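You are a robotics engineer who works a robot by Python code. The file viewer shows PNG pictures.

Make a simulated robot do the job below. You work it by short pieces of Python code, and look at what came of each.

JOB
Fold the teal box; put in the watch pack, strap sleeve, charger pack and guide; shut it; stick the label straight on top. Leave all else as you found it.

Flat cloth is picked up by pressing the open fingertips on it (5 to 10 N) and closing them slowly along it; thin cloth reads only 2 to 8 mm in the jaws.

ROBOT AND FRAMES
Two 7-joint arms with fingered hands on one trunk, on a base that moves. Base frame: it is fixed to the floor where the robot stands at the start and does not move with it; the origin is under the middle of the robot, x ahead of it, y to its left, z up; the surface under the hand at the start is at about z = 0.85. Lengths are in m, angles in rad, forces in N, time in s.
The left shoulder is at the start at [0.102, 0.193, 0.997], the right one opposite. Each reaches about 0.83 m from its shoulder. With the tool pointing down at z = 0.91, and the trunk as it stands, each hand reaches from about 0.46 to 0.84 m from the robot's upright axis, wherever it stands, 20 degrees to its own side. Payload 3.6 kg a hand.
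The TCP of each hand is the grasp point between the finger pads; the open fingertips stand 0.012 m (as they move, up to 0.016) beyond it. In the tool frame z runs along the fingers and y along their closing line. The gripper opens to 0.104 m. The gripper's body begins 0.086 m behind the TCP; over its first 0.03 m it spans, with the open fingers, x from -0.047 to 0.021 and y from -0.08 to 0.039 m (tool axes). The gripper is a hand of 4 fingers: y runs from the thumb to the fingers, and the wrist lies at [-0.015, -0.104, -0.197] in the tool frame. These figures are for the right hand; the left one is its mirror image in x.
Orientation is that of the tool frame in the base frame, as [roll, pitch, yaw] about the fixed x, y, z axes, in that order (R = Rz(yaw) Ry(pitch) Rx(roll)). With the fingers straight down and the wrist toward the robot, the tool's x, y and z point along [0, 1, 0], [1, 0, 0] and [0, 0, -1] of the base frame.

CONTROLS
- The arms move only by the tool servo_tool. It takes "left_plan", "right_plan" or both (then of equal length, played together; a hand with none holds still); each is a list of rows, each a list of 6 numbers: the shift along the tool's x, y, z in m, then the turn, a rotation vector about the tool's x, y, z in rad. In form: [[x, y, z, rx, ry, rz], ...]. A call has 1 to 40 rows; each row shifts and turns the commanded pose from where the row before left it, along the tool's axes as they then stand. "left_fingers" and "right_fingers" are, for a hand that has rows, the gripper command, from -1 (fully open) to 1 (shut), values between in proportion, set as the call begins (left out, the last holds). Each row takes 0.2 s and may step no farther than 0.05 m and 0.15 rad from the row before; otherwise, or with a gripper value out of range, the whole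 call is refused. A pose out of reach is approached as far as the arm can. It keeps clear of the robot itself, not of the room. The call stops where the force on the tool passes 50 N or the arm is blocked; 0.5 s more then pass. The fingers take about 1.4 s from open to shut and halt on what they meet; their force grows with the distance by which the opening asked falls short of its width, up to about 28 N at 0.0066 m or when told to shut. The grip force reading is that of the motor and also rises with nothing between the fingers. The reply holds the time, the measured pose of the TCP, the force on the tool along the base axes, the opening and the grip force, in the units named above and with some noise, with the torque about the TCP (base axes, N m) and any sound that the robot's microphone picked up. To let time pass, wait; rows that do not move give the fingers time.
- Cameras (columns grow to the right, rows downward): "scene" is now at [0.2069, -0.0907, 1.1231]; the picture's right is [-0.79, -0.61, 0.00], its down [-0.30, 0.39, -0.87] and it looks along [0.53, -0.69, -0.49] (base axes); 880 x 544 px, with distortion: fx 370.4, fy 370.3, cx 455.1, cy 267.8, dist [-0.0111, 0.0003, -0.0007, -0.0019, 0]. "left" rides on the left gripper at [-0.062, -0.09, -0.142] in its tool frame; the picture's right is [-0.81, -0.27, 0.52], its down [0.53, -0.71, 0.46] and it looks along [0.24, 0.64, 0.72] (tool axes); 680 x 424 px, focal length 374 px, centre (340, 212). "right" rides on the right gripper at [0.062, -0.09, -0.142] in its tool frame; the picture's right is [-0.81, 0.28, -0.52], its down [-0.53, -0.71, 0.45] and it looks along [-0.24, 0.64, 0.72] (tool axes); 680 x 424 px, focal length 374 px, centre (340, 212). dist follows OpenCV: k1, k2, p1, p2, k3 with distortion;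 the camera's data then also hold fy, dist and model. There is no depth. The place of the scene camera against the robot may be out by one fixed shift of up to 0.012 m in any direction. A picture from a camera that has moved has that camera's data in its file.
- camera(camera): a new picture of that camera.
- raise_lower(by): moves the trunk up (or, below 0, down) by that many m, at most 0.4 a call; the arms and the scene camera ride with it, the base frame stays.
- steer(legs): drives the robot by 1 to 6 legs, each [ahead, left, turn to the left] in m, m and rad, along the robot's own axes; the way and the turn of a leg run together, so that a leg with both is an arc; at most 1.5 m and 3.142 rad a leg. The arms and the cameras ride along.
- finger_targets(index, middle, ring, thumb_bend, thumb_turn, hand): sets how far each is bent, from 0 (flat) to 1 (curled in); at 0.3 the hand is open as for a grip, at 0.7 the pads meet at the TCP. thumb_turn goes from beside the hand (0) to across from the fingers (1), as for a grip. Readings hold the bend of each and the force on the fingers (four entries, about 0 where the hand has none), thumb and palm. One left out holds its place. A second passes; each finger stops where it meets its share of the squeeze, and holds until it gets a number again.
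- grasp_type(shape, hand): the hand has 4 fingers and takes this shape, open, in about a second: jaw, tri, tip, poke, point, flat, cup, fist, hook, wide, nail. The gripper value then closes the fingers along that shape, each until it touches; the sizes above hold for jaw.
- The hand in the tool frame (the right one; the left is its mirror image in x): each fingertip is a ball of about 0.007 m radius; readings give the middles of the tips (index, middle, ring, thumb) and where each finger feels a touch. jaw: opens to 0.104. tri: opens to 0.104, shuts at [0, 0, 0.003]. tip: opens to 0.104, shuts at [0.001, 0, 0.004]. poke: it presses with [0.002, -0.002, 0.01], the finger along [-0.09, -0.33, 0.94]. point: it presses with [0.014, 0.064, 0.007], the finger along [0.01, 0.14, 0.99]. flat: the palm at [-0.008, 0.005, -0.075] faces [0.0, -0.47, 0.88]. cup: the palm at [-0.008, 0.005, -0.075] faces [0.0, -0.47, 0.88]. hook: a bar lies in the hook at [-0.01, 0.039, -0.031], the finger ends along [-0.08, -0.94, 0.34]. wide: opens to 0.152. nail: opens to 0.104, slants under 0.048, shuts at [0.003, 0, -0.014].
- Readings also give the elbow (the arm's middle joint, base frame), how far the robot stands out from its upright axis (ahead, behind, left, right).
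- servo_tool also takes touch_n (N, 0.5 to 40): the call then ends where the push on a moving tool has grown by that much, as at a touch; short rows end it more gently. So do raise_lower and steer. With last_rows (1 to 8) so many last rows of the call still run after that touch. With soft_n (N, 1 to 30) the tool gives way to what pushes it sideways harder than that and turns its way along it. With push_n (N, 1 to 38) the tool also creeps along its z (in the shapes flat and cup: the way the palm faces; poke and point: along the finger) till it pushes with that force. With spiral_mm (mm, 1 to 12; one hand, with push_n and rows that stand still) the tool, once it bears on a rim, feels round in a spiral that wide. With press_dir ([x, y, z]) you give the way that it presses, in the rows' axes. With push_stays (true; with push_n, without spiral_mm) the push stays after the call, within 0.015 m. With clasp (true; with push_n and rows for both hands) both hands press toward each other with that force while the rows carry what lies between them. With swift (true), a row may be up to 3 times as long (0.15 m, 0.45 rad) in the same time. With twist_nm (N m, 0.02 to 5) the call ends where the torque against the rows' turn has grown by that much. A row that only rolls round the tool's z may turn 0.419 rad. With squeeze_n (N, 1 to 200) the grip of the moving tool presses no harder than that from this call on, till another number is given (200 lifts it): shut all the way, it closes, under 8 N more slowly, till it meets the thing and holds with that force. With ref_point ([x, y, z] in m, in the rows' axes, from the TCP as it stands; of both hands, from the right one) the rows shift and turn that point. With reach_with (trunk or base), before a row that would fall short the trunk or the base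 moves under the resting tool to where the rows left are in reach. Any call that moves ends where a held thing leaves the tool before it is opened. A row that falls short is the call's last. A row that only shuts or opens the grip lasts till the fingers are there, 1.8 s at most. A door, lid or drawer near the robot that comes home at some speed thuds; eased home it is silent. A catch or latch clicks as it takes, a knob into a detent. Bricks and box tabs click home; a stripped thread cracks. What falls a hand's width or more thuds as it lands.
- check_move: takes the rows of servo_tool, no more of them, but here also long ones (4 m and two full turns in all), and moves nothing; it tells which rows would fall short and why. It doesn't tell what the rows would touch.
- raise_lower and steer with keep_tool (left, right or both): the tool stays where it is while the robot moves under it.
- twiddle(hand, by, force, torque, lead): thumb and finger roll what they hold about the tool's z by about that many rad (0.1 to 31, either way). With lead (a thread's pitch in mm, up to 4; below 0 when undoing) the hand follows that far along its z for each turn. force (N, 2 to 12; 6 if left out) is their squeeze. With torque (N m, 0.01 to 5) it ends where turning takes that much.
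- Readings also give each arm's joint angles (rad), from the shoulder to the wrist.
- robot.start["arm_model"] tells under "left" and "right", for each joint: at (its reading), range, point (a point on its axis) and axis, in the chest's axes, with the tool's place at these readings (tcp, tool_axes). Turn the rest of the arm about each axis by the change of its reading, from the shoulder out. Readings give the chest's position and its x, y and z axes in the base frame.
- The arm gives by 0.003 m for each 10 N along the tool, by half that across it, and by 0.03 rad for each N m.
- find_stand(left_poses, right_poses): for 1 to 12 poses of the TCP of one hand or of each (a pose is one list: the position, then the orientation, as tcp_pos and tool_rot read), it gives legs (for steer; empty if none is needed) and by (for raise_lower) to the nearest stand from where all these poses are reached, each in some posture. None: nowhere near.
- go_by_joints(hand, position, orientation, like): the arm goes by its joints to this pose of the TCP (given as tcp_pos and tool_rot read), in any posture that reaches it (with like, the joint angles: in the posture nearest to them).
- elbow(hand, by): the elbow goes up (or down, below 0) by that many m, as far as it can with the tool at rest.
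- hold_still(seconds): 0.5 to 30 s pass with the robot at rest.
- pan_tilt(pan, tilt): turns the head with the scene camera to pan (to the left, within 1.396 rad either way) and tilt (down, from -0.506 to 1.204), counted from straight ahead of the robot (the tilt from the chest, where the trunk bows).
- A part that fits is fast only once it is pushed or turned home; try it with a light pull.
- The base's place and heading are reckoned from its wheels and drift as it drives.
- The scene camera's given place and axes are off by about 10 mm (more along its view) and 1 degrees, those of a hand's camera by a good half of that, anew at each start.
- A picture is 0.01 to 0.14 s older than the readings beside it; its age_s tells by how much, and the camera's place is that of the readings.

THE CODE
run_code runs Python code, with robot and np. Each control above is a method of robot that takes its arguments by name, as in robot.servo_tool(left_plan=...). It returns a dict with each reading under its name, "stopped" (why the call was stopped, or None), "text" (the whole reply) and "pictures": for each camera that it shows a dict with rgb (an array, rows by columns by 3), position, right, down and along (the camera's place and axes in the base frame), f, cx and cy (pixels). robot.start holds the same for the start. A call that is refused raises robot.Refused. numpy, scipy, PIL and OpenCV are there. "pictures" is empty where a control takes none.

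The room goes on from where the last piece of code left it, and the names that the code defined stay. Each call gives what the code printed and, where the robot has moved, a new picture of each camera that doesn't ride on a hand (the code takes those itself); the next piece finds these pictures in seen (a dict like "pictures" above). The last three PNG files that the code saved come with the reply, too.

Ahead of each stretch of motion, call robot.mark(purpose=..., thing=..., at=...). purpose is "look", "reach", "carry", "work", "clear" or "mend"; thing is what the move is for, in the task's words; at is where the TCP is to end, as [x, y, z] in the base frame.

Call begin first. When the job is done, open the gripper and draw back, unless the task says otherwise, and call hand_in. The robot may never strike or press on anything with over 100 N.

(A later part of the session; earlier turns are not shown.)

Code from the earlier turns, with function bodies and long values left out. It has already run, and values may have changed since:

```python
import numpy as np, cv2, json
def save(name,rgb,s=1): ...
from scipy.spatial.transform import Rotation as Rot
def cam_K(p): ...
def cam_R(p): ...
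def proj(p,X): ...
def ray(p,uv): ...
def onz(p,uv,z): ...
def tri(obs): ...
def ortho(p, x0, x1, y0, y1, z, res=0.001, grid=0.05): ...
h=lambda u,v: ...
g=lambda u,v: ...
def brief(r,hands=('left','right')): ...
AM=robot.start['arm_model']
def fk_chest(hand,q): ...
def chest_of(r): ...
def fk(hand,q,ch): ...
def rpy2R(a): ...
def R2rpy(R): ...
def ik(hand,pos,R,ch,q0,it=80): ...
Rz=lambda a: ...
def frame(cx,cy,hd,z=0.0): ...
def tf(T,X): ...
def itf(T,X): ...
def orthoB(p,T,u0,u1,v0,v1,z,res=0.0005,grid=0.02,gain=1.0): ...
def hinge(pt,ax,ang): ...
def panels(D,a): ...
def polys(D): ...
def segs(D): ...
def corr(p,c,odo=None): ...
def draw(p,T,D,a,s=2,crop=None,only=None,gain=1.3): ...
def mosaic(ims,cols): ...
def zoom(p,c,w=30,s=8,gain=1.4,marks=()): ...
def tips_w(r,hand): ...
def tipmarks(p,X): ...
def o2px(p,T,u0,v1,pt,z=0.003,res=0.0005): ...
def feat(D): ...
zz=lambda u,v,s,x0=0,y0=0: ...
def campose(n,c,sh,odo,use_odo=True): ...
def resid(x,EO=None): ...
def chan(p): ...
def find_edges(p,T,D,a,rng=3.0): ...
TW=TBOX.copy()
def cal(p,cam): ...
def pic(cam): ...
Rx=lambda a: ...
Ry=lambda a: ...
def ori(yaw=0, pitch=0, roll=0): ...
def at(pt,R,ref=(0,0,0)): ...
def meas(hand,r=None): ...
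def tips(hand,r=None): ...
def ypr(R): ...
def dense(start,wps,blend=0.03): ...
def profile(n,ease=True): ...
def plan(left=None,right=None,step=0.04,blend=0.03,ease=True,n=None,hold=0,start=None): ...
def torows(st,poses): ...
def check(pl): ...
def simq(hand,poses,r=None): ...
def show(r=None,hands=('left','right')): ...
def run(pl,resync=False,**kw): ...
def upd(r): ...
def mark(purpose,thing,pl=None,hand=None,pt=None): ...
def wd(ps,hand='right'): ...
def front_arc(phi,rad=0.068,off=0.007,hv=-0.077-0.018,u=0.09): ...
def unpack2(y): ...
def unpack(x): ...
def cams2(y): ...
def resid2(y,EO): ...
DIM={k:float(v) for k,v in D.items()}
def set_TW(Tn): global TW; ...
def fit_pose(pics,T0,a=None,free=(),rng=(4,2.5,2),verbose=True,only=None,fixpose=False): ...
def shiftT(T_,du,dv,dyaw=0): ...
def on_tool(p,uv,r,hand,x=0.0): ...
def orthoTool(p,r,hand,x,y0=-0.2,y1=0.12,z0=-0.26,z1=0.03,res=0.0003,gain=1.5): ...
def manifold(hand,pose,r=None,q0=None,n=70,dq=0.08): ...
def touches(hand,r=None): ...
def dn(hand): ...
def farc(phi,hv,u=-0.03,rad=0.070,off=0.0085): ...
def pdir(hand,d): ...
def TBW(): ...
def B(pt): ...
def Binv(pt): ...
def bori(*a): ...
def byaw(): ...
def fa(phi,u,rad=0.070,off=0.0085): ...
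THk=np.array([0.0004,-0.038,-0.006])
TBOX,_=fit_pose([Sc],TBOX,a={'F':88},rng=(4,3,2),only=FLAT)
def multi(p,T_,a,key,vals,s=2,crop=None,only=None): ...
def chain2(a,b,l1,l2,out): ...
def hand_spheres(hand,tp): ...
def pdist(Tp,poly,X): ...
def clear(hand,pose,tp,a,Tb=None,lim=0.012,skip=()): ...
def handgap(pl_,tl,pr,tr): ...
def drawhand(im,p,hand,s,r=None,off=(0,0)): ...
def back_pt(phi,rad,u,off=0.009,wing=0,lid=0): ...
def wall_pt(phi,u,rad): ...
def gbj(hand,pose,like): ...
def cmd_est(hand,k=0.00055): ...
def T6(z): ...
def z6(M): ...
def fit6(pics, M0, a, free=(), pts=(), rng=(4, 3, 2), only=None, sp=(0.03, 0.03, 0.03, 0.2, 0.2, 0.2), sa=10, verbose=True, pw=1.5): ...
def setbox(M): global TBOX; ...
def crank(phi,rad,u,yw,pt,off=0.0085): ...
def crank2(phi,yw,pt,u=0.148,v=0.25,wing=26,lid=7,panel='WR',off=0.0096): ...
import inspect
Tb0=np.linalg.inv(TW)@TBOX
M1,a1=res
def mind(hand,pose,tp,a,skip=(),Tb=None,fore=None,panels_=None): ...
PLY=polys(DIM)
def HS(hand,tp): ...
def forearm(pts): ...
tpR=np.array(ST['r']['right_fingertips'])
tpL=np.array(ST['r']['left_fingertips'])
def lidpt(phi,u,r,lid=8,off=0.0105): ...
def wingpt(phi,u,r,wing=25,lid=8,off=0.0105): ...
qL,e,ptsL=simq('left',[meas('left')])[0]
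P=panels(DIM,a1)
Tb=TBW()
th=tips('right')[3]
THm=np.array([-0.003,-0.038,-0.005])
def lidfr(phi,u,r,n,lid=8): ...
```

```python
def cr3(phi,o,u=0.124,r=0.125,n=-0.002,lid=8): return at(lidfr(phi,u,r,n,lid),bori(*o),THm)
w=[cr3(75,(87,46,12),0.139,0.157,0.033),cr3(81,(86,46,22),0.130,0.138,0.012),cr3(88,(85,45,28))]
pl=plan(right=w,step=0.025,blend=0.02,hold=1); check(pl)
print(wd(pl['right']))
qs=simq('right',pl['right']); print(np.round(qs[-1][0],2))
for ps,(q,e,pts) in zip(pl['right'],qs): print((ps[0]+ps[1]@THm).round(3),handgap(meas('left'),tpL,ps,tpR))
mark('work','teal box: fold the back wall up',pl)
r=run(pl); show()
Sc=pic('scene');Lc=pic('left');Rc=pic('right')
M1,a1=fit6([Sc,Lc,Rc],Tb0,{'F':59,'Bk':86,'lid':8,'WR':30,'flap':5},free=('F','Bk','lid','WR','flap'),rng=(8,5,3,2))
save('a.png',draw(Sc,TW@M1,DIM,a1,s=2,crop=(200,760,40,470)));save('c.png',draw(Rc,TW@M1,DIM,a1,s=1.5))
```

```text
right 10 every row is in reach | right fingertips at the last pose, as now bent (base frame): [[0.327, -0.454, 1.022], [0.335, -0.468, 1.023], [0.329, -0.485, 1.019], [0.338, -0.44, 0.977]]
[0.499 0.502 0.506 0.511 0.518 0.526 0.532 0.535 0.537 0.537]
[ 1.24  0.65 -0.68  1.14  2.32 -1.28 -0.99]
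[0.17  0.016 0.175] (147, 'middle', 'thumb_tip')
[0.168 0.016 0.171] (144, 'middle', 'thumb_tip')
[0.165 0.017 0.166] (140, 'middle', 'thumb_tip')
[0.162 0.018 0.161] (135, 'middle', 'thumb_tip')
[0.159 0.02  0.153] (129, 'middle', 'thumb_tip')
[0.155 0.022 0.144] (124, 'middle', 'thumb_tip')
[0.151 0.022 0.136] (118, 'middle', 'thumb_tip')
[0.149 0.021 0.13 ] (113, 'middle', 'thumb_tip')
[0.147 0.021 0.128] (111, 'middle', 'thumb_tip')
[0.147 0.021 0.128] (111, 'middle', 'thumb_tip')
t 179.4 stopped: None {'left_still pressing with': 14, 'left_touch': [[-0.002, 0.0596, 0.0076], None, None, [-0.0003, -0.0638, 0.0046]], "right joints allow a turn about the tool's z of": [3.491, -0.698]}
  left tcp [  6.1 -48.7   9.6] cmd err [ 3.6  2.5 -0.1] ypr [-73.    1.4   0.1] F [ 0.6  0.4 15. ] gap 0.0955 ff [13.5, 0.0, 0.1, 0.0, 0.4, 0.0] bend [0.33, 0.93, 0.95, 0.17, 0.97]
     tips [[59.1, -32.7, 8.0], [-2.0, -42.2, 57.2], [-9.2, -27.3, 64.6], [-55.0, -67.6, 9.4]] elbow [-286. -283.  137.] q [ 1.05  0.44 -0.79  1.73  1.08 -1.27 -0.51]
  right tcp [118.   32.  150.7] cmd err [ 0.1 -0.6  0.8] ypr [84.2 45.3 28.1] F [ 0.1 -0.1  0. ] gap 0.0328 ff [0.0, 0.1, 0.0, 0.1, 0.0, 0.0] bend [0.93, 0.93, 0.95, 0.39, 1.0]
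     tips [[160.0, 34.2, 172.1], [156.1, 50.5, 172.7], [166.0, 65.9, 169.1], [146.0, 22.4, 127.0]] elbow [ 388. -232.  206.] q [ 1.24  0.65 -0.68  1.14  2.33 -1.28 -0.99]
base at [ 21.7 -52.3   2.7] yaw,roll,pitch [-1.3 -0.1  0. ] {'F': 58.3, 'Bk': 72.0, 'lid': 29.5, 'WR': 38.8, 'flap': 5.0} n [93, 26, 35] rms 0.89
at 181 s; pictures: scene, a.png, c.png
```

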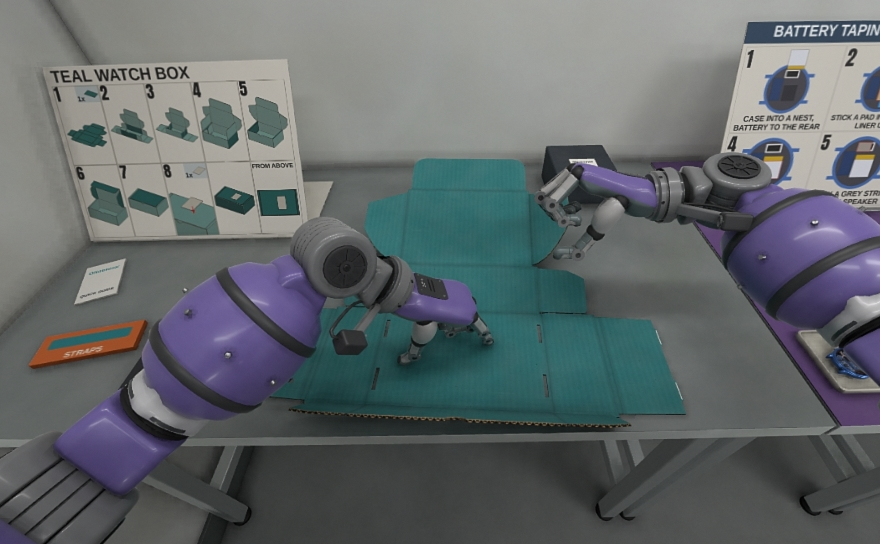

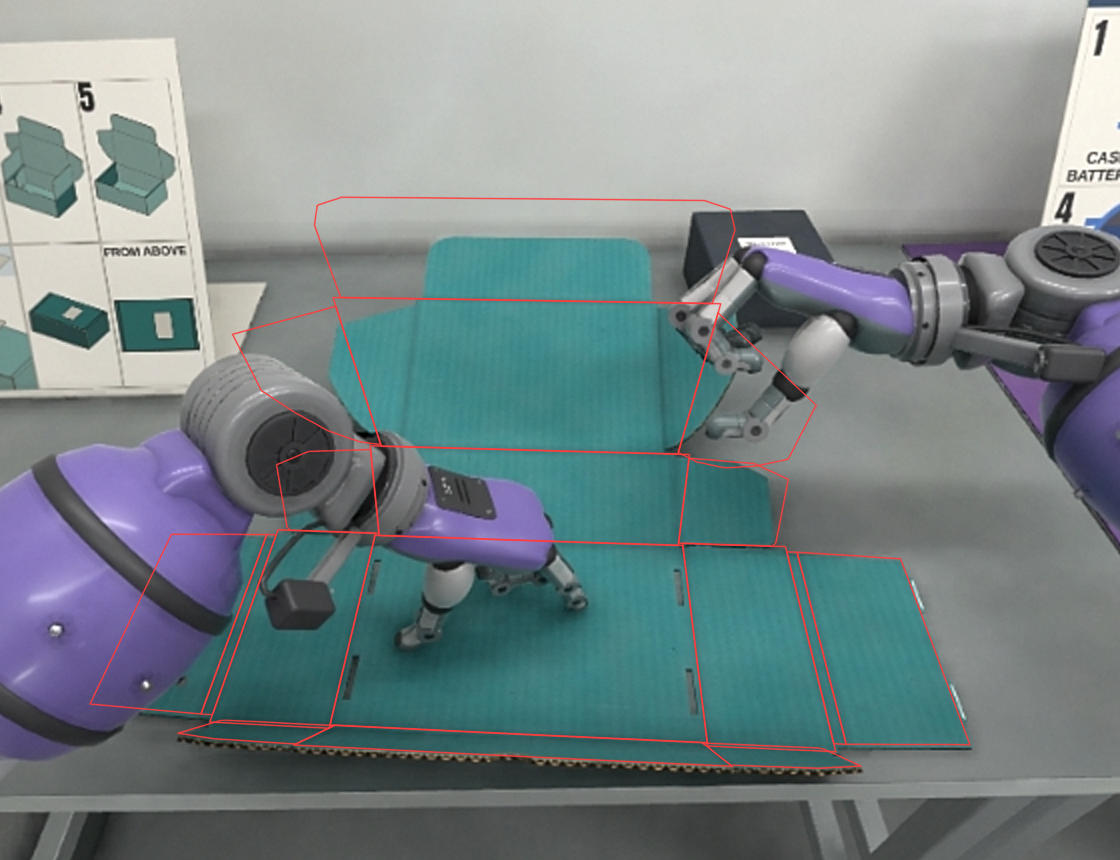

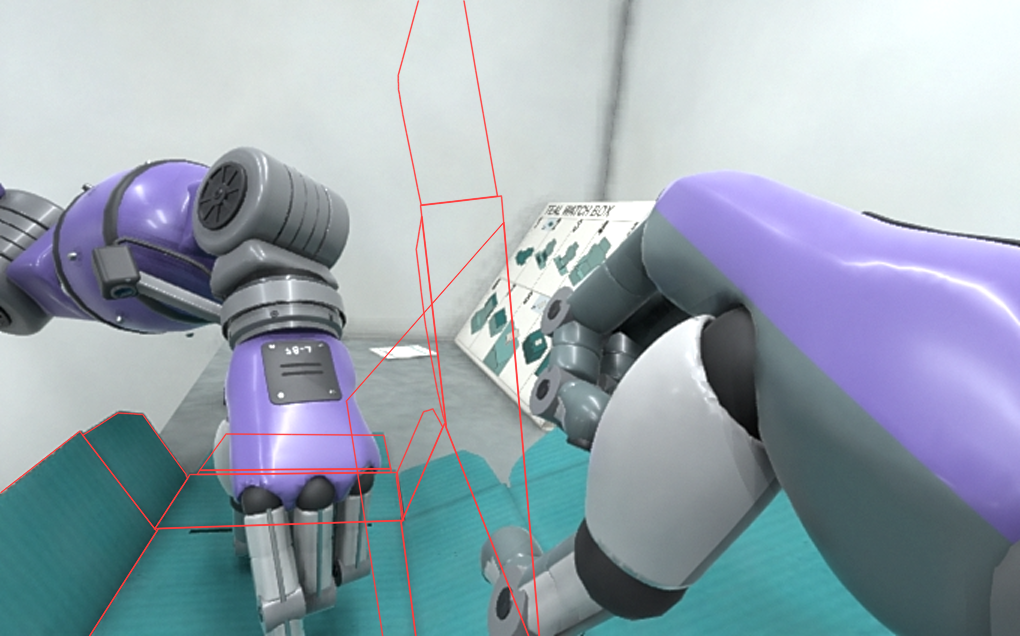

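```python
save('a.png',multi(Sc,TBOX,{'F':59,'lid':0,'WR':20},'Bk',[15,20,25,30,35],s=2,crop=(300,680,120,360),only=['Bk','lid','flap','BR']))
M1,a1=fit6([Sc,Lc,Rc],Tb0,{'F':59,'Bk':25,'lid':0,'WR':20,'flap':0,'WL':0},free=('F','Bk','lid','WR','flap','WL'),rng=(10,6,4,3,2))
save('b.png',draw(Sc,TW@M1,DIM,a1,s=3,crop=(300,680,120,360)));save('c.png',draw(Lc,TW@M1,DIM,a1,s=1.5))
```

```text
base at [ 21.8 -52.4   2.9] yaw,roll,pitch [-1.2  0.2  0.3] {'F': 58.6, 'Bk': 20.6, 'lid': -3.3, 'WR': 34.2, 'flap': 1.7, 'WL': 2.9} n [135, 33, 49] rms 0.85
at 181 s; pictures: a.png, b.png, c.png
```

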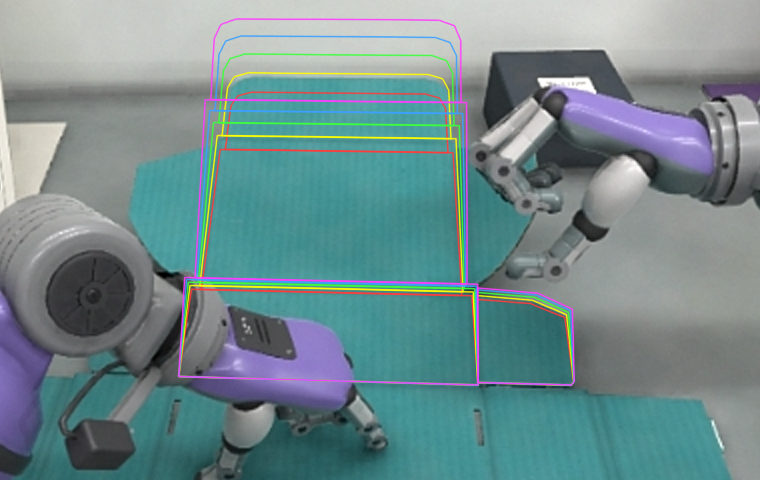

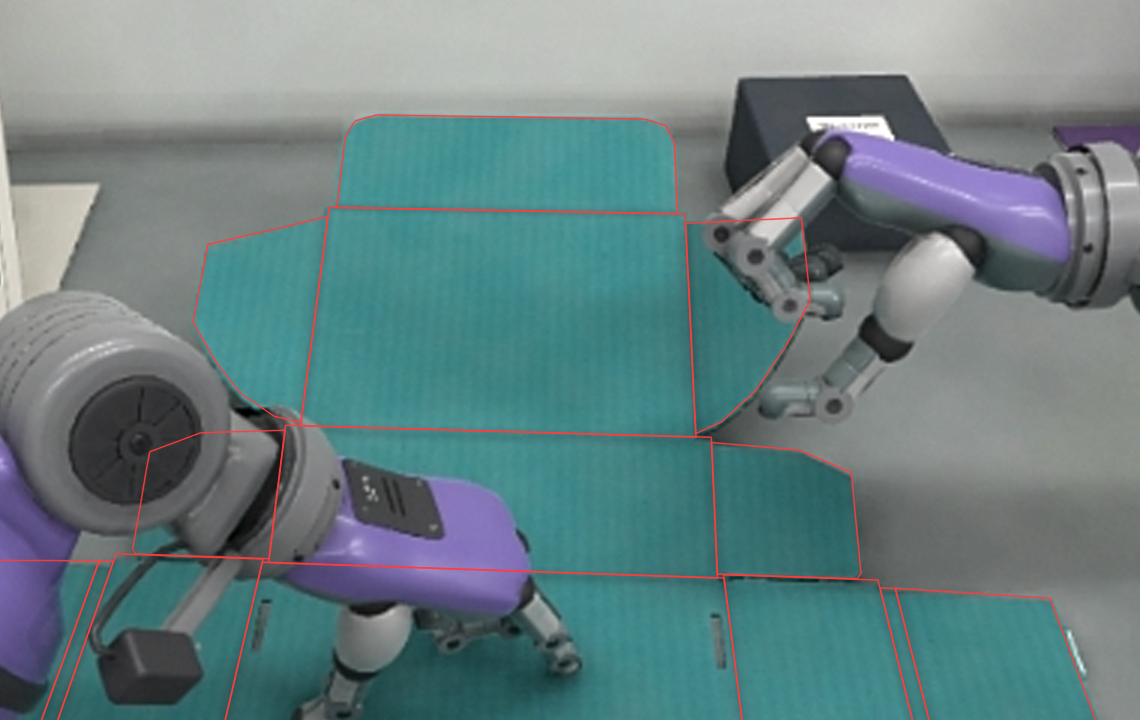

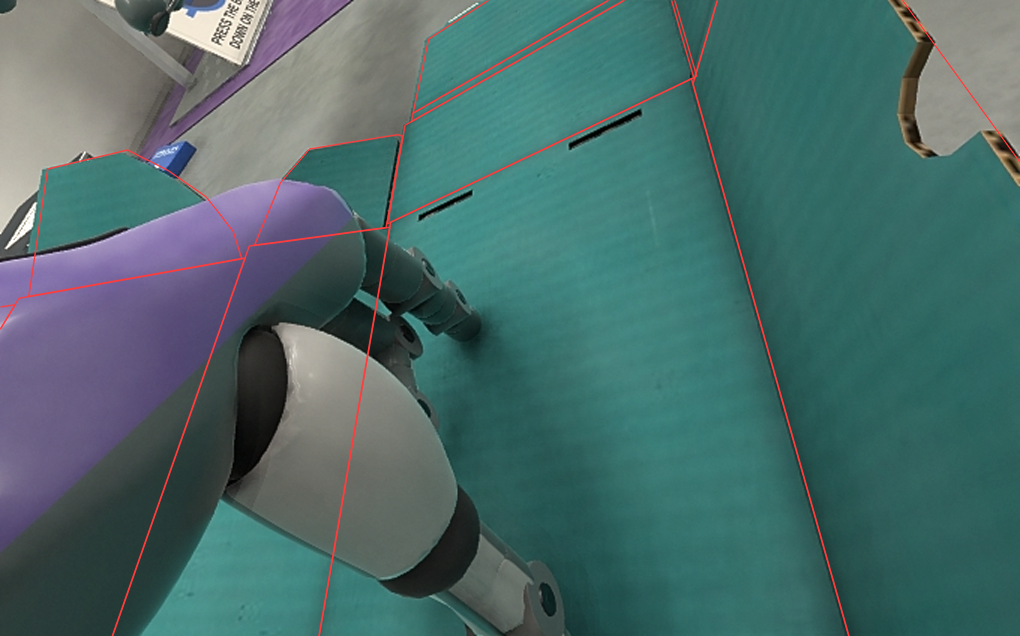

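```python
import time
print(np.round(AM['right']['range'],2)); print(np.round(AM['left']['range'],2))
SHP={'thumb':(tpR,THm,'thumb_tip'),
     'flat':(np.array([[0.012,0.102,-0.024],[-0.012,0.107,-0.022],[-0.034,0.102,-0.026],[0.042,0.005,-0.04]]),np.array([-0.012,0.107,-0.022]),None),
     'point':(np.array([[0.014,0.063,0.0],[-0.009,-0.004,-0.047],[-0.025,-0.007,-0.056],[0.0,-0.012,-0.024]]),np.array([0.014,0.063,0.0]),'index_tip')}
def search_crank(shape,phi,uc,rc,wg,yaws,pitches,rolls,wmax=0.60,hand='right'):
    tp,ref,sk=SHP[shape]; out=[]; pt_=lidfr(phi,uc,rc,-0.0107,lid=0 if phi<25 else 5)
    a={'Bk':phi,'lid':0 if phi<25 else 5,'WR':wg,'F':59 if phi<160 else 30}
    sh_=np.array([0.225,-0.445,0.364])
    for yw in yaws:
        for pt in pitches:
            for rl in rolls:
                ps=at(pt_,bori(yw,pt,rl),ref); wr=ps[0]+ps[1]@np.array([-0.015,-0.1045,-0.1972])
                w=np.linalg.norm(wr-sh_)
                if not(0.29<w<wmax) or wr[2]<0.075: continue
                skip=(('thumb_tip','lid'),) if sk=='thumb_tip' else (('index_tip','lid'),) if sk else (('index_tip','lid'),('middle_tip','lid'),('ring_tip','lid'))
                d=mind(hand,ps,tp,a,skip=skip,panels_=('lid','WR','BR','SR'))
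                # all spheres over the lid must be behind it
                C,Rr,N=HS(hand,tp); L=itf(TBW()@T6([0,0,0.003,0,0,0])@panels(DIM,a)['lid'],C@ps[1].T+ps[0])
                over=(L[:,0]<0.107)&(L[:,1]>0.154)&(L[:,1]<0.38)
                pen=(L[over,2]+Rr[over]).max()+0.003
                if pen<0.0015: out.append((float(d[0]),yw,pt,rl,d[1],round(float(w),3)))
    out.sort(reverse=True); return out
t0=time.time()
for shape in SHP:
    for rc in (0.15,):
        o=search_crank(shape,20,0.092,rc,45,range(-90,181,15),range(-60,91,15),range(-90,91,15),wmax=0.63)
        print(shape,rc,len(o),time.time()-t0)
        for x in o[:8]: print('   ',x)
```

```text
[[-1.15  2.97]
 [-0.4   2.57]
 [-2.57  2.57]
 [ 0.03  2.51]
 [-2.86  2.86]
 [-2.01  2.01]
 [-3.    3.  ]]
[[-1.15  2.97]
 [-0.4   2.57]
 [-2.57  2.57]
 [ 0.03  2.51]
 [-2.86  2.86]
 [-2.01  2.01]
 [-3.    3.  ]]
thumb 0.15 0 5.4176390171051025
flat 0.15 0 10.28272533416748
point 0.15 0 14.859071493148804
at 181 s; pictures: none, as the robot has not moved
```

```python
def settle(shape,phi,o,uc,rc,lid=5,hand='right',R=None):
    tp,ref,sk=SHP[shape]; R=bori(*o) if R is None else R
    ps=at(lidfr(phi,uc,rc,-0.0105,lid=lid),R,ref)
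    Tl=TBW()@T6([0,0,0.003,0,0,0])@panels(DIM,{'Bk':phi,'lid':lid})['lid']
    C,Rr,N=HS(hand,tp); L=itf(Tl,C@ps[1].T+ps[0])
    ex=np.maximum(L[:,0]-0.1068,0); over=(ex<Rr)&(L[:,1]>0.150)&(L[:,1]<0.38)
    top=L[over,2]+np.sqrt(Rr[over]**2-ex[over]**2); i=top.argmax(); pen=top[i]+0.003
    return (ps[0]-Tl[:3,2]*pen,ps[1]),pen,str(N[over][i])
def search_crank(shape,phi,uc,rc,wg,yaws,pitches,rolls,wmax=0.60,hand='right'):
    tp,ref,sk=SHP[shape]; out=[]; ld=-2 if phi<25 else 5
    a={'Bk':phi,'lid':ld,'WR':wg,'F':59 if phi<160 else 30}
    sh_=np.array([0.225,-0.445,0.364])
    for yw in yaws:
        for pt in pitches:
            for rl in rolls:
                R=bori(yw,pt,rl); ps=at(lidfr(phi,uc,rc,-0.0105,ld),R,ref); wr=ps[0]+R@np.array([-0.015,-0.1045,-0.1972])
                w=np.linalg.norm(wr-sh_)
                if not(0.29<w<wmax) or wr[2]<0.075: continue
                ps,pen,nm=settle(shape,phi,None,uc,rc,ld,R=R)
                if pen>0.016 or 'tip' not in nm: continue
                d=mind(hand,ps,tp,a,skip=((nm,'WR'),),panels_=('WR','BR','SR'))
                out.append((float(d[0]),yw,pt,rl,d[1],round(float(w),3),round(float(pen)*1000),nm))
    out.sort(reverse=True); return out
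t0=time.time()
for shape in SHP:
    for rc in (0.15,):
        o=search_crank(shape,20,0.096,rc,45,range(-90,181,15),range(-60,91,15),range(-90,91,15),wmax=0.64)
        print(shape,rc,len(o),time.time()-t0)
        for x in o[:10]: print('   ',x)
```

```text
thumb 0.15 1 4.950356960296631
    (0.1, 15, 0, 60, 'index:WR', 0.64, 9, 'index_tip')
flat 0.15 19 9.932516098022461
    (1.4, 90, 0, 0, 'ring:WR', 0.638, 16, 'index_tip')
    (-3.8, 90, 0, -15, 'ring:WR', 0.596, 16, 'ring_tip')
    (-7.7, 75, 15, 0, 'thumb:table', 0.6, 15, 'index_tip')
    (-13.0, 90, 15, -15, 'thumb:table', 0.635, 7, 'ring_tip')
    (-15.6, 75, 15, -15, 'thumb:table', 0.574, 10, 'index_tip')
    (-22.5, 75, 30, 15, 'thumb:table', 0.639, 15, 'index_tip')
    (-26.8, 75, 15, -30, 'thumb:table', 0.552, 11, 'ring_tip')
    (-27.0, 60, 15, -30, 'thumb:table', 0.496, 11, 'middle_tip')
    (-28.4, 90, 15, -30, 'thumb:table', 0.613, 13, 'ring_tip')
    (-33.0, 75, 30, 0, 'thumb:table', 0.627, 10, 'index_tip')
point 0.15 71 14.958564043045044
    (5.3, 0, -30, 60, 'index:WR', 0.617, 5, 'index_tip')
    (5.2, -15, -45, 60, 'thumb_tip:WR', 0.621, 4, 'index_tip')
    (5.0, 15, -15, 60, 'index:WR', 0.618, 5, 'index_tip')
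    (4.8, -15, -30, 75, 'palm:table', 0.587, 3, 'index_tip')
    (4.4, 0, -15, 60, 'index:WR', 0.559, 6, 'index_tip')
    (3.7, -30, -45, 75, 'palm:table', 0.587, 2, 'index_tip')
    (2.3, -30, -60, 60, 'thumb_tip:WR', 0.628, 3, 'index_tip')
    (2.2, 45, 15, 45, 'index:WR', 0.61, 9, 'index_tip')
    (1.3, -45, -60, 75, 'palm:table', 0.589, 2, 'index_tip')
    (0.3, 30, 0, 45, 'index:WR', 0.592, 11, 'index_tip')
at 181 s; pictures: none, as the robot has not moved
```

```python
np.random.seed(0)
RS=Rot.random(40000,random_state=1).as_matrix()
WRI=np.array([-0.015,-0.1045,-0.1972]); SHR=np.array([0.225,-0.445,0.364])
def wingw(y):
    y=y*1000-154.4
    return np.interp(y,[-3,2,5,18,39,63,117.5,142.5,146],[-20,0,15,35,53,68.8,68.8,0,-20])/1000
def evalR(shape,phi,uc,rc,Rs,ld,sh=SHR):
    tp,ref,sk=SHP[shape]; C,Rr,N=HS('right',tp)
    P=panels(DIM,{'Bk':phi,'lid':ld,'F':59}); Tb=TBW()@T6([0,0,0.003,0,0,0]); Tl=Tb@P['lid']; Tk=Tb@P['Bk']
    p0=lidfr(phi,uc,rc,-0.0105,ld)
    wr=p0+Rs@(WRI-ref); w=np.linalg.norm(wr-sh,axis=1)
    ok=np.where((w>0.30)&(w<0.63)&(wr[:,2]>0.072)&(wr[:,0]>0.1))[0]
    X=p0+np.einsum('nij,kj->nki',Rs[ok],C-ref); L=(X-Tl[:3,3])@Tl[:3,:3]
    ex=np.maximum(L[...,0]-0.1068,0); over=(ex<Rr)&(L[...,1]>0.150)&(L[...,1]<0.385)
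    top=np.where(over,L[...,2]+np.sqrt(np.maximum(Rr**2-ex**2,0)),-1); pen=top.max(1)+0.003
    X=X-Tl[:3,2]*pen[:,None,None]; L[...,2]-=pen[:,None]
    dx=L[...,0]-0.1068; rho=np.hypot(dx,L[...,2]); psi=np.degrees(np.arctan2(L[...,2],dx))
    ww=np.maximum(wingw(L[...,1]-Rr),wingw(L[...,1]+Rr))
    hit=(rho-Rr<ww+0.004)&(psi>-60)
    need=np.where(hit,psi+np.degrees(np.arcsin(np.clip((Rr+0.003)/rho,0,1))),0); need[rho<0.016]=0; need=need.max(1)
    zc=(X[...,2]-Rr).min(1)-0.003
    de=(pdist(Tk,PLY['BR'],X.reshape(-1,3)).reshape(X.shape[:2])-Rr).min(1)
    df=(pdist(Tb@P['FR'],PLY['FR'],X.reshape(-1,3)).reshape(X.shape[:2])-Rr).min(1)
    g=(pen<0.014)&(need<80)&(zc>0.005)&(de>0.004)&(df>0.003)
    return ok[g],dict(pen=pen[g],need=need[g],w=w[ok][g],zc=zc[g],wz=wr[ok][g][:,2])
PH=[20,30,42,56,72,90,110,130,150,170]
for shape in SHP:
  for uc,rc in ((0.097,0.13),(0.097,0.16),(0.097,0.19)):
    t0=time.time(); print(shape,uc,rc,[len(evalR(shape,ph,uc,rc,RS,-2 if ph<25 else 6)[0]) for ph in PH[:5]],round(time.time()-t0,1))
```

```text
thumb 0.097 0.13 [44, 119, 268, 822, 1899] 13.0
thumb 0.097 0.16 [61, 132, 339, 1010, 2350] 14.4
thumb 0.097 0.19 [70, 158, 450, 1156, 2784] 12.9
flat 0.097 0.13 [57, 136, 241, 498, 1043] 12.2
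flat 0.097 0.16 [92, 169, 314, 551, 1127] 12.6
flat 0.097 0.19 [98, 210, 349, 589, 1224] 12.5
point 0.097 0.13 [271, 601, 1014, 1643, 2849] 11.9
point 0.097 0.16 [320, 712, 1182, 1920, 3232] 12.2
point 0.097 0.19 [301, 758, 1274, 2149, 3600] 12.9
at 181 s; pictures: none, as the robot has not moved
```

```python
QS=Rot.from_matrix(RS).as_quat()
def dp_crank(shape,uc,rc,sh=SHR,wmax=0.585):
    E=[evalR(shape,ph,uc,rc,RS,-2 if ph<25 else 6,sh) for ph in PH]
    cs=[]
    for k,(i,d) in enumerate(E):
        c=(np.maximum(d['need']-40,0)/15)**2*(1 if PH[k]<140 else 3)+(np.maximum(d['w']-wmax,0)/0.015)**2+(np.maximum(d['pen']-0.006,0)/0.005)**2+(np.maximum(0.10-d['wz'],0)/0.025)**2
        o=np.argsort(c)[:2500]; E[k]=(i[o],{kk:v[o] for kk,v in d.items()}); cs.append(c[o])
    acc=cs[0]; bk=[]
    for k in range(1,len(PH)):
        ang=2*np.degrees(np.arccos(np.clip(np.abs(QS[E[k-1][0]]@QS[E[k][0]].T),0,1)))
        M=acc[:,None]+(ang/15)**2; b=M.argmin(0); acc=M.min(0)+cs[k]; bk.append(b)
    j=acc.argmin(); tot=acc[j]; path=[j]
    for b in bk[::-1]: path.append(b[path[-1]])
    path=path[::-1]; print(shape,uc,rc,'cost',round(tot,1)); ps=[]
    for k,j in enumerate(path):
        R=RS[E[k][0][j]]; ps.append(settle(shape,PH[k],None,uc,rc,-2 if k==0 else 6,R=R)[0])
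    qs=simq('right',ps)
    for k,j in enumerate(path): print('  ',PH[k],ypr(ps[k][1]),{kk:round(float(v[j]),3) for kk,v in E[k][1].items()},np.round(qs[k][0],1),round(qs[k][1],3))
    return ps
PS={}
for shape in SHP: PS[shape]=dp_crank(shape,0.097,0.16)
```

```text
thumb 0.097 0.16 cost 3.3
   20 [25.4 31.2 60. ] {'pen': 0.007, 'need': 50.899, 'w': 0.598, 'zc': 0.025, 'wz': 0.1} [ 1.4  0.3 -0.6  0.3  2.4 -0.8 -0.8] 0.0
   30 [45.5 48.8 58.2] {'pen': 0.006, 'need': 32.329, 'w': 0.589, 'zc': 0.052, 'wz': 0.112} [ 1.3  0.3 -0.6  0.6  2.4 -0.8 -0.8] 0.0
   42 [51.3 47.4 58. ] {'pen': 0.005, 'need': 26.639, 'w': 0.581, 'zc': 0.083, 'wz': 0.142} [ 1.3  0.4 -0.7  0.7  2.4 -0.9 -0.7] 0.0
   56 [55.8 42.9 60.7] {'pen': 0.005, 'need': 22.894, 'w': 0.573, 'zc': 0.114, 'wz': 0.172} [ 1.4  0.5 -0.7  0.8  2.4 -1.  -0.5] 0.0
   72 [54.1 33.6 63.7] {'pen': 0.005, 'need': 13.151, 'w': 0.551, 'zc': 0.14, 'wz': 0.199} [ 1.3  0.6 -0.8  1.   2.3 -1.  -0.3] 0.0
   90 [60.8 35.  63.4] {'pen': 0.003, 'need': 4.566, 'w': 0.52, 'zc': 0.15, 'wz': 0.206} [ 1.3  0.7 -0.8  1.2  2.4 -1.  -0.3] 0.0
   110 [58.  27.5 64.4] {'pen': 0.002, 'need': 0.0, 'w': 0.483, 'zc': 0.141, 'wz': 0.204} [ 1.2  0.8 -0.8  1.5  2.3 -1.  -0.2] 0.0
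   130 [48.3 16.8 64.2] {'pen': 0.002, 'need': 4.619, 'w': 0.445, 'zc': 0.115, 'wz': 0.188} [ 1.1  0.9 -0.8  1.7  2.3 -0.8 -0.2] 0.0
   150 [48.3 16.8 64.2] {'pen': 0.003, 'need': 0.0, 'w': 0.433, 'zc': 0.074, 'wz': 0.146} [ 0.9  1.  -0.8  1.7  2.3 -0.8 -0.3] 0.0
   170 [37.2  2.1 61.3] {'pen': 0.004, 'need': 0.0, 'w': 0.441, 'zc': 0.02, 'wz': 0.113} [ 0.9  0.9 -0.9  1.7  2.2 -0.8 -0.2] 0.0
flat 0.097 0.16 cost 5.7
   20 [-112.2 -125.1   28.1] {'pen': 0.008, 'need': 30.572, 'w': 0.566, 'zc': 0.018, 'wz': 0.108} [ 1.2  0.6 -0.9  0.9  2.7 -1.   0.8] 0.0
   30 [-102.8 -126.9   33.3] {'pen': 0.005, 'need': 30.311, 'w': 0.58, 'zc': 0.057, 'wz': 0.134} [ 1.3  0.6 -0.9  0.7  2.7 -1.3  0.7] 0.0
   42 [ -93.6 -121.2   42.7] {'pen': 0.006, 'need': 24.667, 'w': 0.564, 'zc': 0.082, 'wz': 0.173} [ 1.4  0.7 -0.9  0.9  2.6 -1.3  0.7] 0.0
   56 [ -78.6 -115.6   50.5] {'pen': 0.006, 'need': 18.16, 'w': 0.565, 'zc': 0.107, 'wz': 0.206} [ 1.4  0.7 -0.9  0.9  2.5 -1.5  0.6] 0.0
   72 [-55.7 -99.   53.8] {'pen': 0.006, 'need': 9.995, 'w': 0.544, 'zc': 0.128, 'wz': 0.26} [ 1.5  0.8 -1.   1.   2.5 -1.5  0.6] 0.0
   90 [-39.1 -91.4  50.2] {'pen': 0.005, 'need': 0.0, 'w': 0.529, 'zc': 0.14, 'wz': 0.294} [ 1.6  0.8 -1.   1.2  2.4 -1.7  0.6] 0.0
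   110 [-29.9 -90.1  49.3] {'pen': -0.0, 'need': 10.617, 'w': 0.506, 'zc': 0.131, 'wz': 0.29} [ 1.5  0.9 -1.   1.4  2.4 -1.7  0.6] 0.0
   130 [-18.1 -81.4  43.3] {'pen': -0.0, 'need': 1.797, 'w': 0.463, 'zc': 0.106, 'wz': 0.297} [ 1.5  1.  -1.1  1.6  2.3 -1.7  0.7] 0.0
   150 [ -5.  -71.5  42. ] {'pen': 0.0, 'need': 0.0, 'w': 0.429, 'zc': 0.064, 'wz': 0.273} [ 1.4  1.  -1.1  1.8  2.2 -1.6  0.6] 0.0
   170 [  5.9 -71.1  35.7] {'pen': -0.0, 'need': 0.0, 'w': 0.441, 'zc': 0.014, 'wz': 0.24} [ 1.4  0.9 -1.2  1.7  2.1 -1.7  0.5] 0.0
point 0.097 0.16 cost 2.3
   20 [  7.4 -12.1  53.7] {'pen': 0.008, 'need': 38.093, 'w': 0.576, 'zc': 0.022, 'wz': 0.157} [ 1.4  0.6 -1.   0.7  2.1 -1.  -0.2] 0.0
   30 [ 15.6 -13.3  53.1] {'pen': 0.005, 'need': 44.681, 'w': 0.586, 'zc': 0.063, 'wz': 0.197} [ 1.5  0.5 -1.   0.6  2.1 -1.2 -0.3] 0.0
   42 [ 23.  -10.9  57.7] {'pen': 0.002, 'need': 42.849, 'w': 0.59, 'zc': 0.088, 'wz': 0.205} [ 1.5  0.5 -1.   0.6  2.2 -1.4 -0.3] 0.0
   56 [ 26.9 -12.7  56. ] {'pen': 0.0, 'need': 42.619, 'w': 0.575, 'zc': 0.118, 'wz': 0.239} [ 1.5  0.6 -1.   0.8  2.2 -1.4 -0.2] 0.0
   72 [ 29.6 -12.2  53.2] {'pen': -0.0, 'need': 42.094, 'w': 0.536, 'zc': 0.14, 'wz': 0.269} [ 1.5  0.8 -1.   1.2  2.1 -1.3 -0.1] 0.0
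   90 [ 26.9 -17.2  51.1] {'pen': -0.0, 'need': 38.885, 'w': 0.491, 'zc': 0.153, 'wz': 0.291} [ 1.5  0.9 -1.   1.4  2.1 -1.3  0.1] 0.0
   110 [ 31.3 -15.3  47.5] {'pen': -0.0, 'need': 31.691, 'w': 0.442, 'zc': 0.144, 'wz': 0.292} [ 1.4  1.1 -1.   1.7  2.1 -1.2  0.1] 0.0
   130 [ 36.9 -20.2  48.9] {'pen': -0.0, 'need': 9.38, 'w': 0.44, 'zc': 0.117, 'wz': 0.265} [ 1.4  1.1 -1.   1.7  2.1 -1.3 -0. ] 0.0
   150 [ 33.3 -31.3  47.4] {'pen': 0.0, 'need': 0.0, 'w': 0.437, 'zc': 0.074, 'wz': 0.236} [ 1.3  1.  -1.1  1.7  2.1 -1.4  0. ] 0.0
   170 [ 33.6 -36.1  43.9] {'pen': -0.0, 'need': 0.0, 'w': 0.442, 'zc': 0.022, 'wz': 0.199} [ 1.3  1.  -1.2  1.7  2.  -1.4 -0. ] 0.0
at 181 s; pictures: none, as the robot has not moved
```

```python
robot.mark(purpose='reach',thing='teal box: back wall and lid',at=[round(float(v),4) for v in tf(TW,lidfr(20,0.095,0.16,-0.012,-2))])
r=upd(robot.grasp_type(shape='point',hand='right')); show()
tpP=np.array(r['right_fingertips']); print(tpP)
Sc=pic('scene'); save('a.png',zoom(Sc,(600,220),w=110,s=4))
```

```text
t 182.6 stopped: None {'left_still pressing with': 14, 'left_touch': [[-0.0015, 0.0593, 0.0082], None, None, [-0.0001, -0.0643, 0.0053]]}
  left tcp [  6.1 -48.8   9.6] cmd err [ 3.6  2.4 -0.1] ypr [-73.    1.4   0.1] F [ 0.6 -0.4 14.2] gap 0.0955 ff [13.7, 0.0, 0.0, 0.0, 0.5, 0.1] bend [0.33, 0.93, 0.95, 0.17, 0.97]
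     tips [[59.1, -32.8, 8.0], [-2.0, -42.3, 57.2], [-9.2, -27.4, 64.6], [-55.0, -67.7, 9.4]] elbow [-286. -283.  137.] q [ 1.05  0.44 -0.79  1.73  1.08 -1.27 -0.51]
  right tcp [118.1  32.  151. ] cmd err [ 0.2 -0.6  1.1] ypr [84.2 45.2 28. ] F [ 1.  -0.1 -0.8] gap 0.0001 ff [0.1, 0.0, 0.1, 0.0, 0.0, 0.0] bend [0.25, 0.96, 0.96, 1.0, 0.57]
     tips [[73.0, 46.8, 200.7], [163.5, 50.1, 173.0], [169.4, 64.0, 168.0], [114.6, 35.6, 199.0]] elbow [ 388. -232.  206.] q [ 1.24  0.65 -0.68  1.14  2.33 -1.28 -0.99]
[[ 0.0143  0.0672 -0.0013]
 [-0.0097 -0.0092 -0.0519]
 [-0.0247 -0.0106 -0.0567]
 [ 0.0197  0.0339 -0.0281]]
at 183 s; pictures: scene, a.png
```

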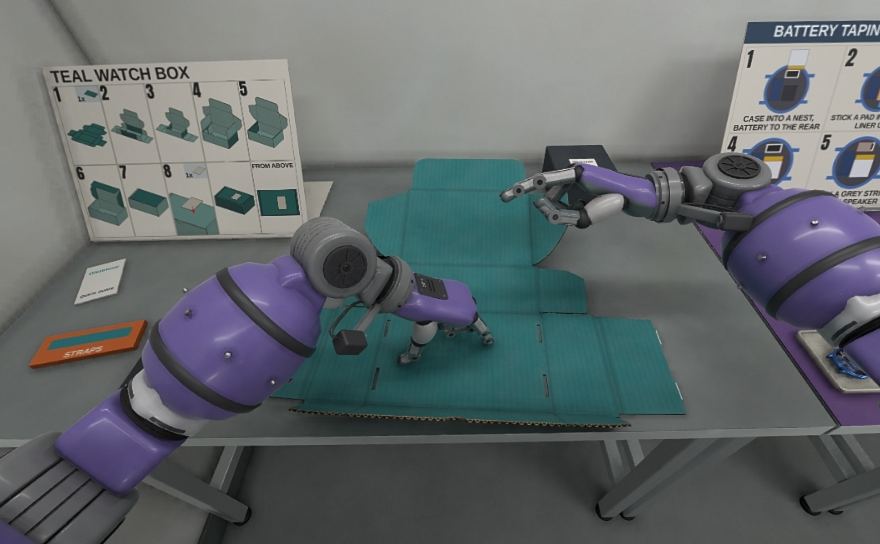

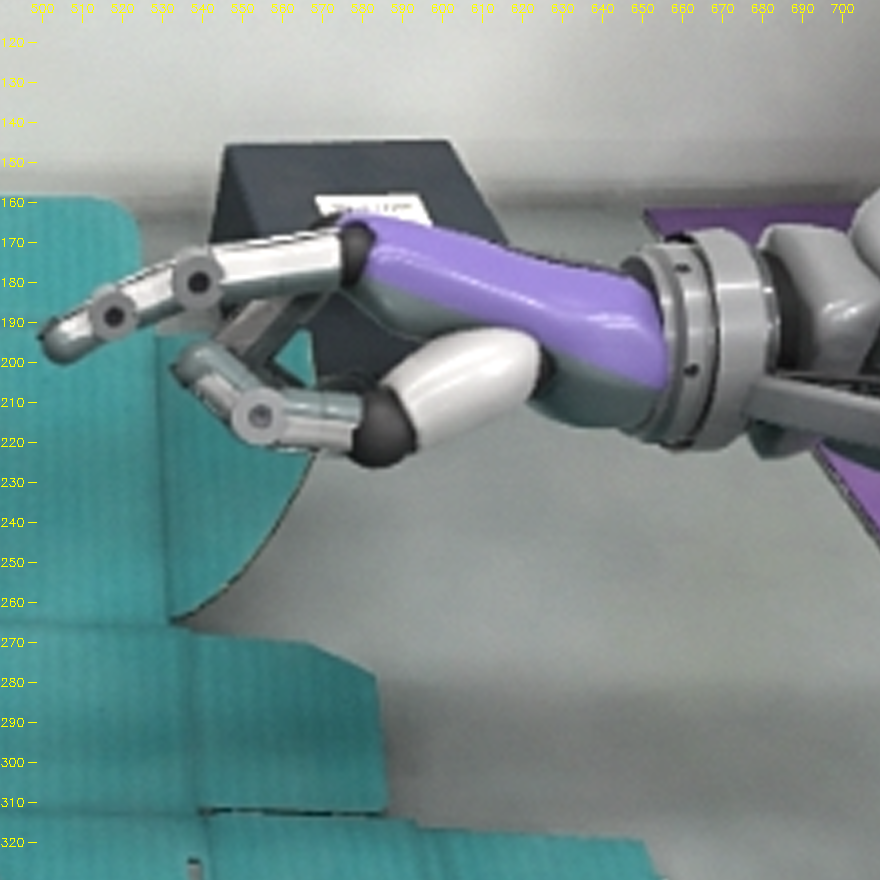

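```python
SHP['point']=(tpP,tpP[0].copy(),'index_tip')
im=cv2.resize(np.asarray(Sc['rgb']),None,fx=3,fy=3,interpolation=cv2.INTER_CUBIC)
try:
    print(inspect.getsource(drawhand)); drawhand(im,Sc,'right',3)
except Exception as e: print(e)
save('a.png',im[400:750,1450:2300])
PS['point']=dp_crank('point',0.094,0.16)
PS['point2']=dp_crank('point',0.094,0.18)
# left hold candidates
for yw,u0 in ((-15,-0.238),(-25,-0.24),(-73,-0.27)):
    ps=(B([u0,0,0.0095]),bori(yw,-1)); q,e,pts=simq('left',[ps])[0]
    print(yw,(Binv(ps[0]+ps[1]@tpL[0])*1000).round(),(Binv(ps[0]+ps[1]@tpL[3])*1000).round(),wd([ps],'left'),np.round(q,2))
    print('  ',[mind('left',ps,tpL,{'Bk':ph,'lid':8,'F':59},skip=('thumb_tip','index_tip'),fore=forearm(pts),panels_=('lid','flap','WL','Bk','BL')) for ph in (90,110,130,150,170)])
    print('  ',[mind('left',ps,tpL,{'Bk':80,'F':ph},skip=('thumb_tip','index_tip'),fore=forearm(pts),panels_=('F','FL')) for ph in (25,60,90,130,170)])
```

```text
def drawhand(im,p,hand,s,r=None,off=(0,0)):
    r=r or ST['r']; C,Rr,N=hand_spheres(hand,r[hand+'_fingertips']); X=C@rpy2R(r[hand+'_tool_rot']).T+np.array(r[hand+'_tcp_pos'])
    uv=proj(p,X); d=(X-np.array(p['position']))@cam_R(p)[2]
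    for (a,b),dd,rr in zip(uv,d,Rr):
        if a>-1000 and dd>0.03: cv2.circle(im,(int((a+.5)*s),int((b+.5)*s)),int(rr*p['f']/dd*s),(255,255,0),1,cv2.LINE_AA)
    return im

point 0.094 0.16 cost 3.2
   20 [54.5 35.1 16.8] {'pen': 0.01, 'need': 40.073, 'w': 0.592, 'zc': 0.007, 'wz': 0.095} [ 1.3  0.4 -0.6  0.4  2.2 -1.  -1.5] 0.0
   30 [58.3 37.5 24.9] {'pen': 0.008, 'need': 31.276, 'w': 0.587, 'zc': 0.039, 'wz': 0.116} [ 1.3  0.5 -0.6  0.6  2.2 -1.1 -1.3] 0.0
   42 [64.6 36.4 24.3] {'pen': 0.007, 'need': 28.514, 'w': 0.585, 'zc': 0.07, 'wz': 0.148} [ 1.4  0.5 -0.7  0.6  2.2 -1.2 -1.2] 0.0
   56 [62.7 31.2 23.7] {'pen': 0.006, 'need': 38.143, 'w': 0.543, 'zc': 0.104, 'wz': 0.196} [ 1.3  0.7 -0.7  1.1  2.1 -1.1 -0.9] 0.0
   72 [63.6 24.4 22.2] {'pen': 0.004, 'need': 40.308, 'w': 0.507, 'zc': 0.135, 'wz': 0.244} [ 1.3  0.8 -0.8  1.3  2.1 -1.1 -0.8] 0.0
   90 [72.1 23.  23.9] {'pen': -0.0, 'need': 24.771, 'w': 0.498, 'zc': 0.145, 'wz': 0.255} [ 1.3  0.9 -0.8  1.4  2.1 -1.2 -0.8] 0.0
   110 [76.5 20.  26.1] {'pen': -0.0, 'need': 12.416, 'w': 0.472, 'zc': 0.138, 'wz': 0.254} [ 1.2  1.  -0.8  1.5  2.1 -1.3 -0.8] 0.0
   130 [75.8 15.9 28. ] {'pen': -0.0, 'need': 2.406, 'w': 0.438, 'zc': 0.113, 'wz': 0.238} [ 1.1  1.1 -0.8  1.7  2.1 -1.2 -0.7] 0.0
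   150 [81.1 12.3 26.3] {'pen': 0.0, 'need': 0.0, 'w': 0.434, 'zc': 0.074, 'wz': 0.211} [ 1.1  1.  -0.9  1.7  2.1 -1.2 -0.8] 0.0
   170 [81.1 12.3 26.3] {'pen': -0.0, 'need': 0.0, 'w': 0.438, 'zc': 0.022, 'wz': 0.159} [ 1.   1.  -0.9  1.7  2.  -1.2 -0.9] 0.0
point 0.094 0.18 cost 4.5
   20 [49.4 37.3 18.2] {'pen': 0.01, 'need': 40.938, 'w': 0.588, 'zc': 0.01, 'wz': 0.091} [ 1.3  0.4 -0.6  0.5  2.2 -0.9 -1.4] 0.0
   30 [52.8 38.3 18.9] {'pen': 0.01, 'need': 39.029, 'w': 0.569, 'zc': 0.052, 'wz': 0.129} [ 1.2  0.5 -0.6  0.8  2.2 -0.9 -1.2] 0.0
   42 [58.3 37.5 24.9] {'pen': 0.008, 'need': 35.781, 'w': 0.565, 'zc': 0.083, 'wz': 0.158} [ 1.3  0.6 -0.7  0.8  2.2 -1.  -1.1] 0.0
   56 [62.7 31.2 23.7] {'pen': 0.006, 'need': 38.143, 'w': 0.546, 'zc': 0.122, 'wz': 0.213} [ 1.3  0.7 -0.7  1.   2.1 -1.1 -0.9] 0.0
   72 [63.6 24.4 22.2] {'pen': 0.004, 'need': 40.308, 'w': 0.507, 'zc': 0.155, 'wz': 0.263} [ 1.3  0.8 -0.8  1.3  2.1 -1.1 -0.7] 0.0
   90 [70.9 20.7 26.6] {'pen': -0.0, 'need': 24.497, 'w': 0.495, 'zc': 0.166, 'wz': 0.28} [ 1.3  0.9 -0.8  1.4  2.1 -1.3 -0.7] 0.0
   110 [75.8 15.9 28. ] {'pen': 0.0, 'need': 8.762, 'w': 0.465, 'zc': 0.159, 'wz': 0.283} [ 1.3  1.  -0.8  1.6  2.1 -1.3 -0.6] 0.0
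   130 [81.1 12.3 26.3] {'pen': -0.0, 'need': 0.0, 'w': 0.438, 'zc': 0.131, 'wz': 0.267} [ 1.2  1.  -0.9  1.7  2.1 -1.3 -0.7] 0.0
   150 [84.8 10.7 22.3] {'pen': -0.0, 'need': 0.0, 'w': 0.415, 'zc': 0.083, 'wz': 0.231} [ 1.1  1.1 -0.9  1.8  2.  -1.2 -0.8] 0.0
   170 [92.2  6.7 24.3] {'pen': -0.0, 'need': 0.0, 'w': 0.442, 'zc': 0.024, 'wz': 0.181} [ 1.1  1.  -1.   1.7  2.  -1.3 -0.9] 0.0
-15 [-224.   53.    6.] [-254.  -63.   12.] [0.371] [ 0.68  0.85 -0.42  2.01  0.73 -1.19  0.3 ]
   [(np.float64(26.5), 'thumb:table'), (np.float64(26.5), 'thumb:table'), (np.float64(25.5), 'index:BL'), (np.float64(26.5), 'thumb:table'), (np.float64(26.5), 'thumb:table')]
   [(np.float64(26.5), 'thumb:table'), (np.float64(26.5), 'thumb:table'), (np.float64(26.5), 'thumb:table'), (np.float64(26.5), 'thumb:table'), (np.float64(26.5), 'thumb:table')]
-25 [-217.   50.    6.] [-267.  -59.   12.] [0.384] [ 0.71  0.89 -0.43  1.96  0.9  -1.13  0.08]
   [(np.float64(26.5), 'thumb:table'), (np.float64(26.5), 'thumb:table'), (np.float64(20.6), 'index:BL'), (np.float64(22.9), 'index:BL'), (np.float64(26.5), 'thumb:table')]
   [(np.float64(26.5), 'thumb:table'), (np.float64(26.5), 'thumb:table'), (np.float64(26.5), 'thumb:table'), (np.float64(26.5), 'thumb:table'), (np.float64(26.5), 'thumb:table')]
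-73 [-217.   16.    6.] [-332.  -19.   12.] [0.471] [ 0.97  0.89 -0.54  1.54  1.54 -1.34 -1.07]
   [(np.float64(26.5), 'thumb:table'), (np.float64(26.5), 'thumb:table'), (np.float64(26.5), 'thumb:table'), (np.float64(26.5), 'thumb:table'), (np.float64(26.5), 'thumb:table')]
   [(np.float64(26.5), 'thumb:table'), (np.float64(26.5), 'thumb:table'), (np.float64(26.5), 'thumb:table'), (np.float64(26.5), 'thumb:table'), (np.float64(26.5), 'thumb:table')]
at 183 s; pictures: a.png
```

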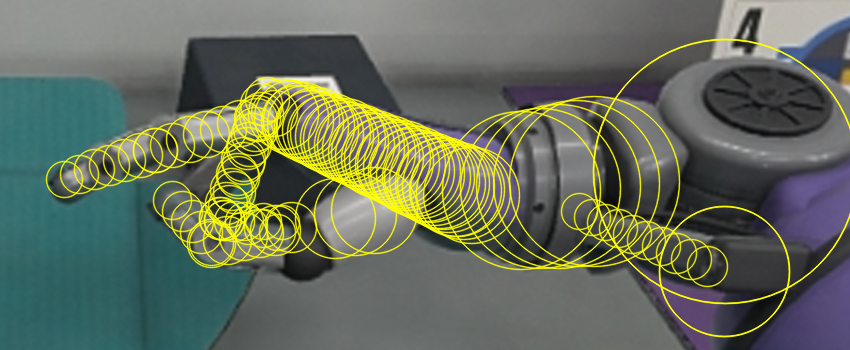

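```python
def ev1(phi,o,uc,rc,ld):
    i,d=evalR('point',phi,uc,rc,np.array([bori(*o)]),ld)
    return {k:round(float(v[0]),3) for k,v in d.items()} if len(i) else None
for o in ((50,32,25),(45,28,35),(40,22,40),(35,15,45),(30,12,45),(25,5,50),(20,5,50),(10,-8,55),(40,30,50),(30,20,55)):
    print(o,ev1(20.6,o,0.094,0.16,-3),ev1(30,o,0.094,0.16,2))
```

```text
(50, 32, 25) {'pen': 0.011, 'need': 40.45, 'w': 0.579, 'zc': 0.005, 'wz': 0.101} {'pen': 0.011, 'need': 41.664, 'w': 0.555, 'zc': 0.038, 'wz': 0.132}
(45, 28, 35) None {'pen': 0.01, 'need': 47.736, 'w': 0.552, 'zc': 0.036, 'wz': 0.135}
(40, 22, 40) {'pen': 0.01, 'need': 40.916, 'w': 0.572, 'zc': 0.007, 'wz': 0.116} {'pen': 0.01, 'need': 55.89, 'w': 0.549, 'zc': 0.039, 'wz': 0.148}
(35, 15, 45) {'pen': 0.01, 'need': 48.772, 'w': 0.575, 'zc': 0.01, 'wz': 0.127} {'pen': 0.01, 'need': 60.133, 'w': 0.552, 'zc': 0.042, 'wz': 0.158}
(30, 12, 45) {'pen': 0.011, 'need': 50.487, 'w': 0.563, 'zc': 0.012, 'wz': 0.135} {'pen': 0.011, 'need': 68.097, 'w': 0.54, 'zc': 0.044, 'wz': 0.166}
(25, 5, 50) {'pen': 0.01, 'need': 59.598, 'w': 0.572, 'zc': 0.014, 'wz': 0.139} {'pen': 0.01, 'need': 67.357, 'w': 0.55, 'zc': 0.046, 'wz': 0.17}
(20, 5, 50) {'pen': 0.011, 'need': 63.835, 'w': 0.553, 'zc': 0.013, 'wz': 0.139} {'pen': 0.01, 'need': 76.966, 'w': 0.531, 'zc': 0.046, 'wz': 0.17}
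(10, -8, 55) {'pen': 0.01, 'need': 69.718, 'w': 0.566, 'zc': 0.018, 'wz': 0.146} {'pen': 0.009, 'need': 74.319, 'w': 0.544, 'zc': 0.05, 'wz': 0.178}
(40, 30, 50) None {'pen': 0.008, 'need': 58.379, 'w': 0.548, 'zc': 0.028, 'wz': 0.108}
(30, 20, 55) None {'pen': 0.008, 'need': 68.031, 'w': 0.537, 'zc': 0.033, 'wz': 0.124}
at 183 s; pictures: none, as the robot has not moved
```

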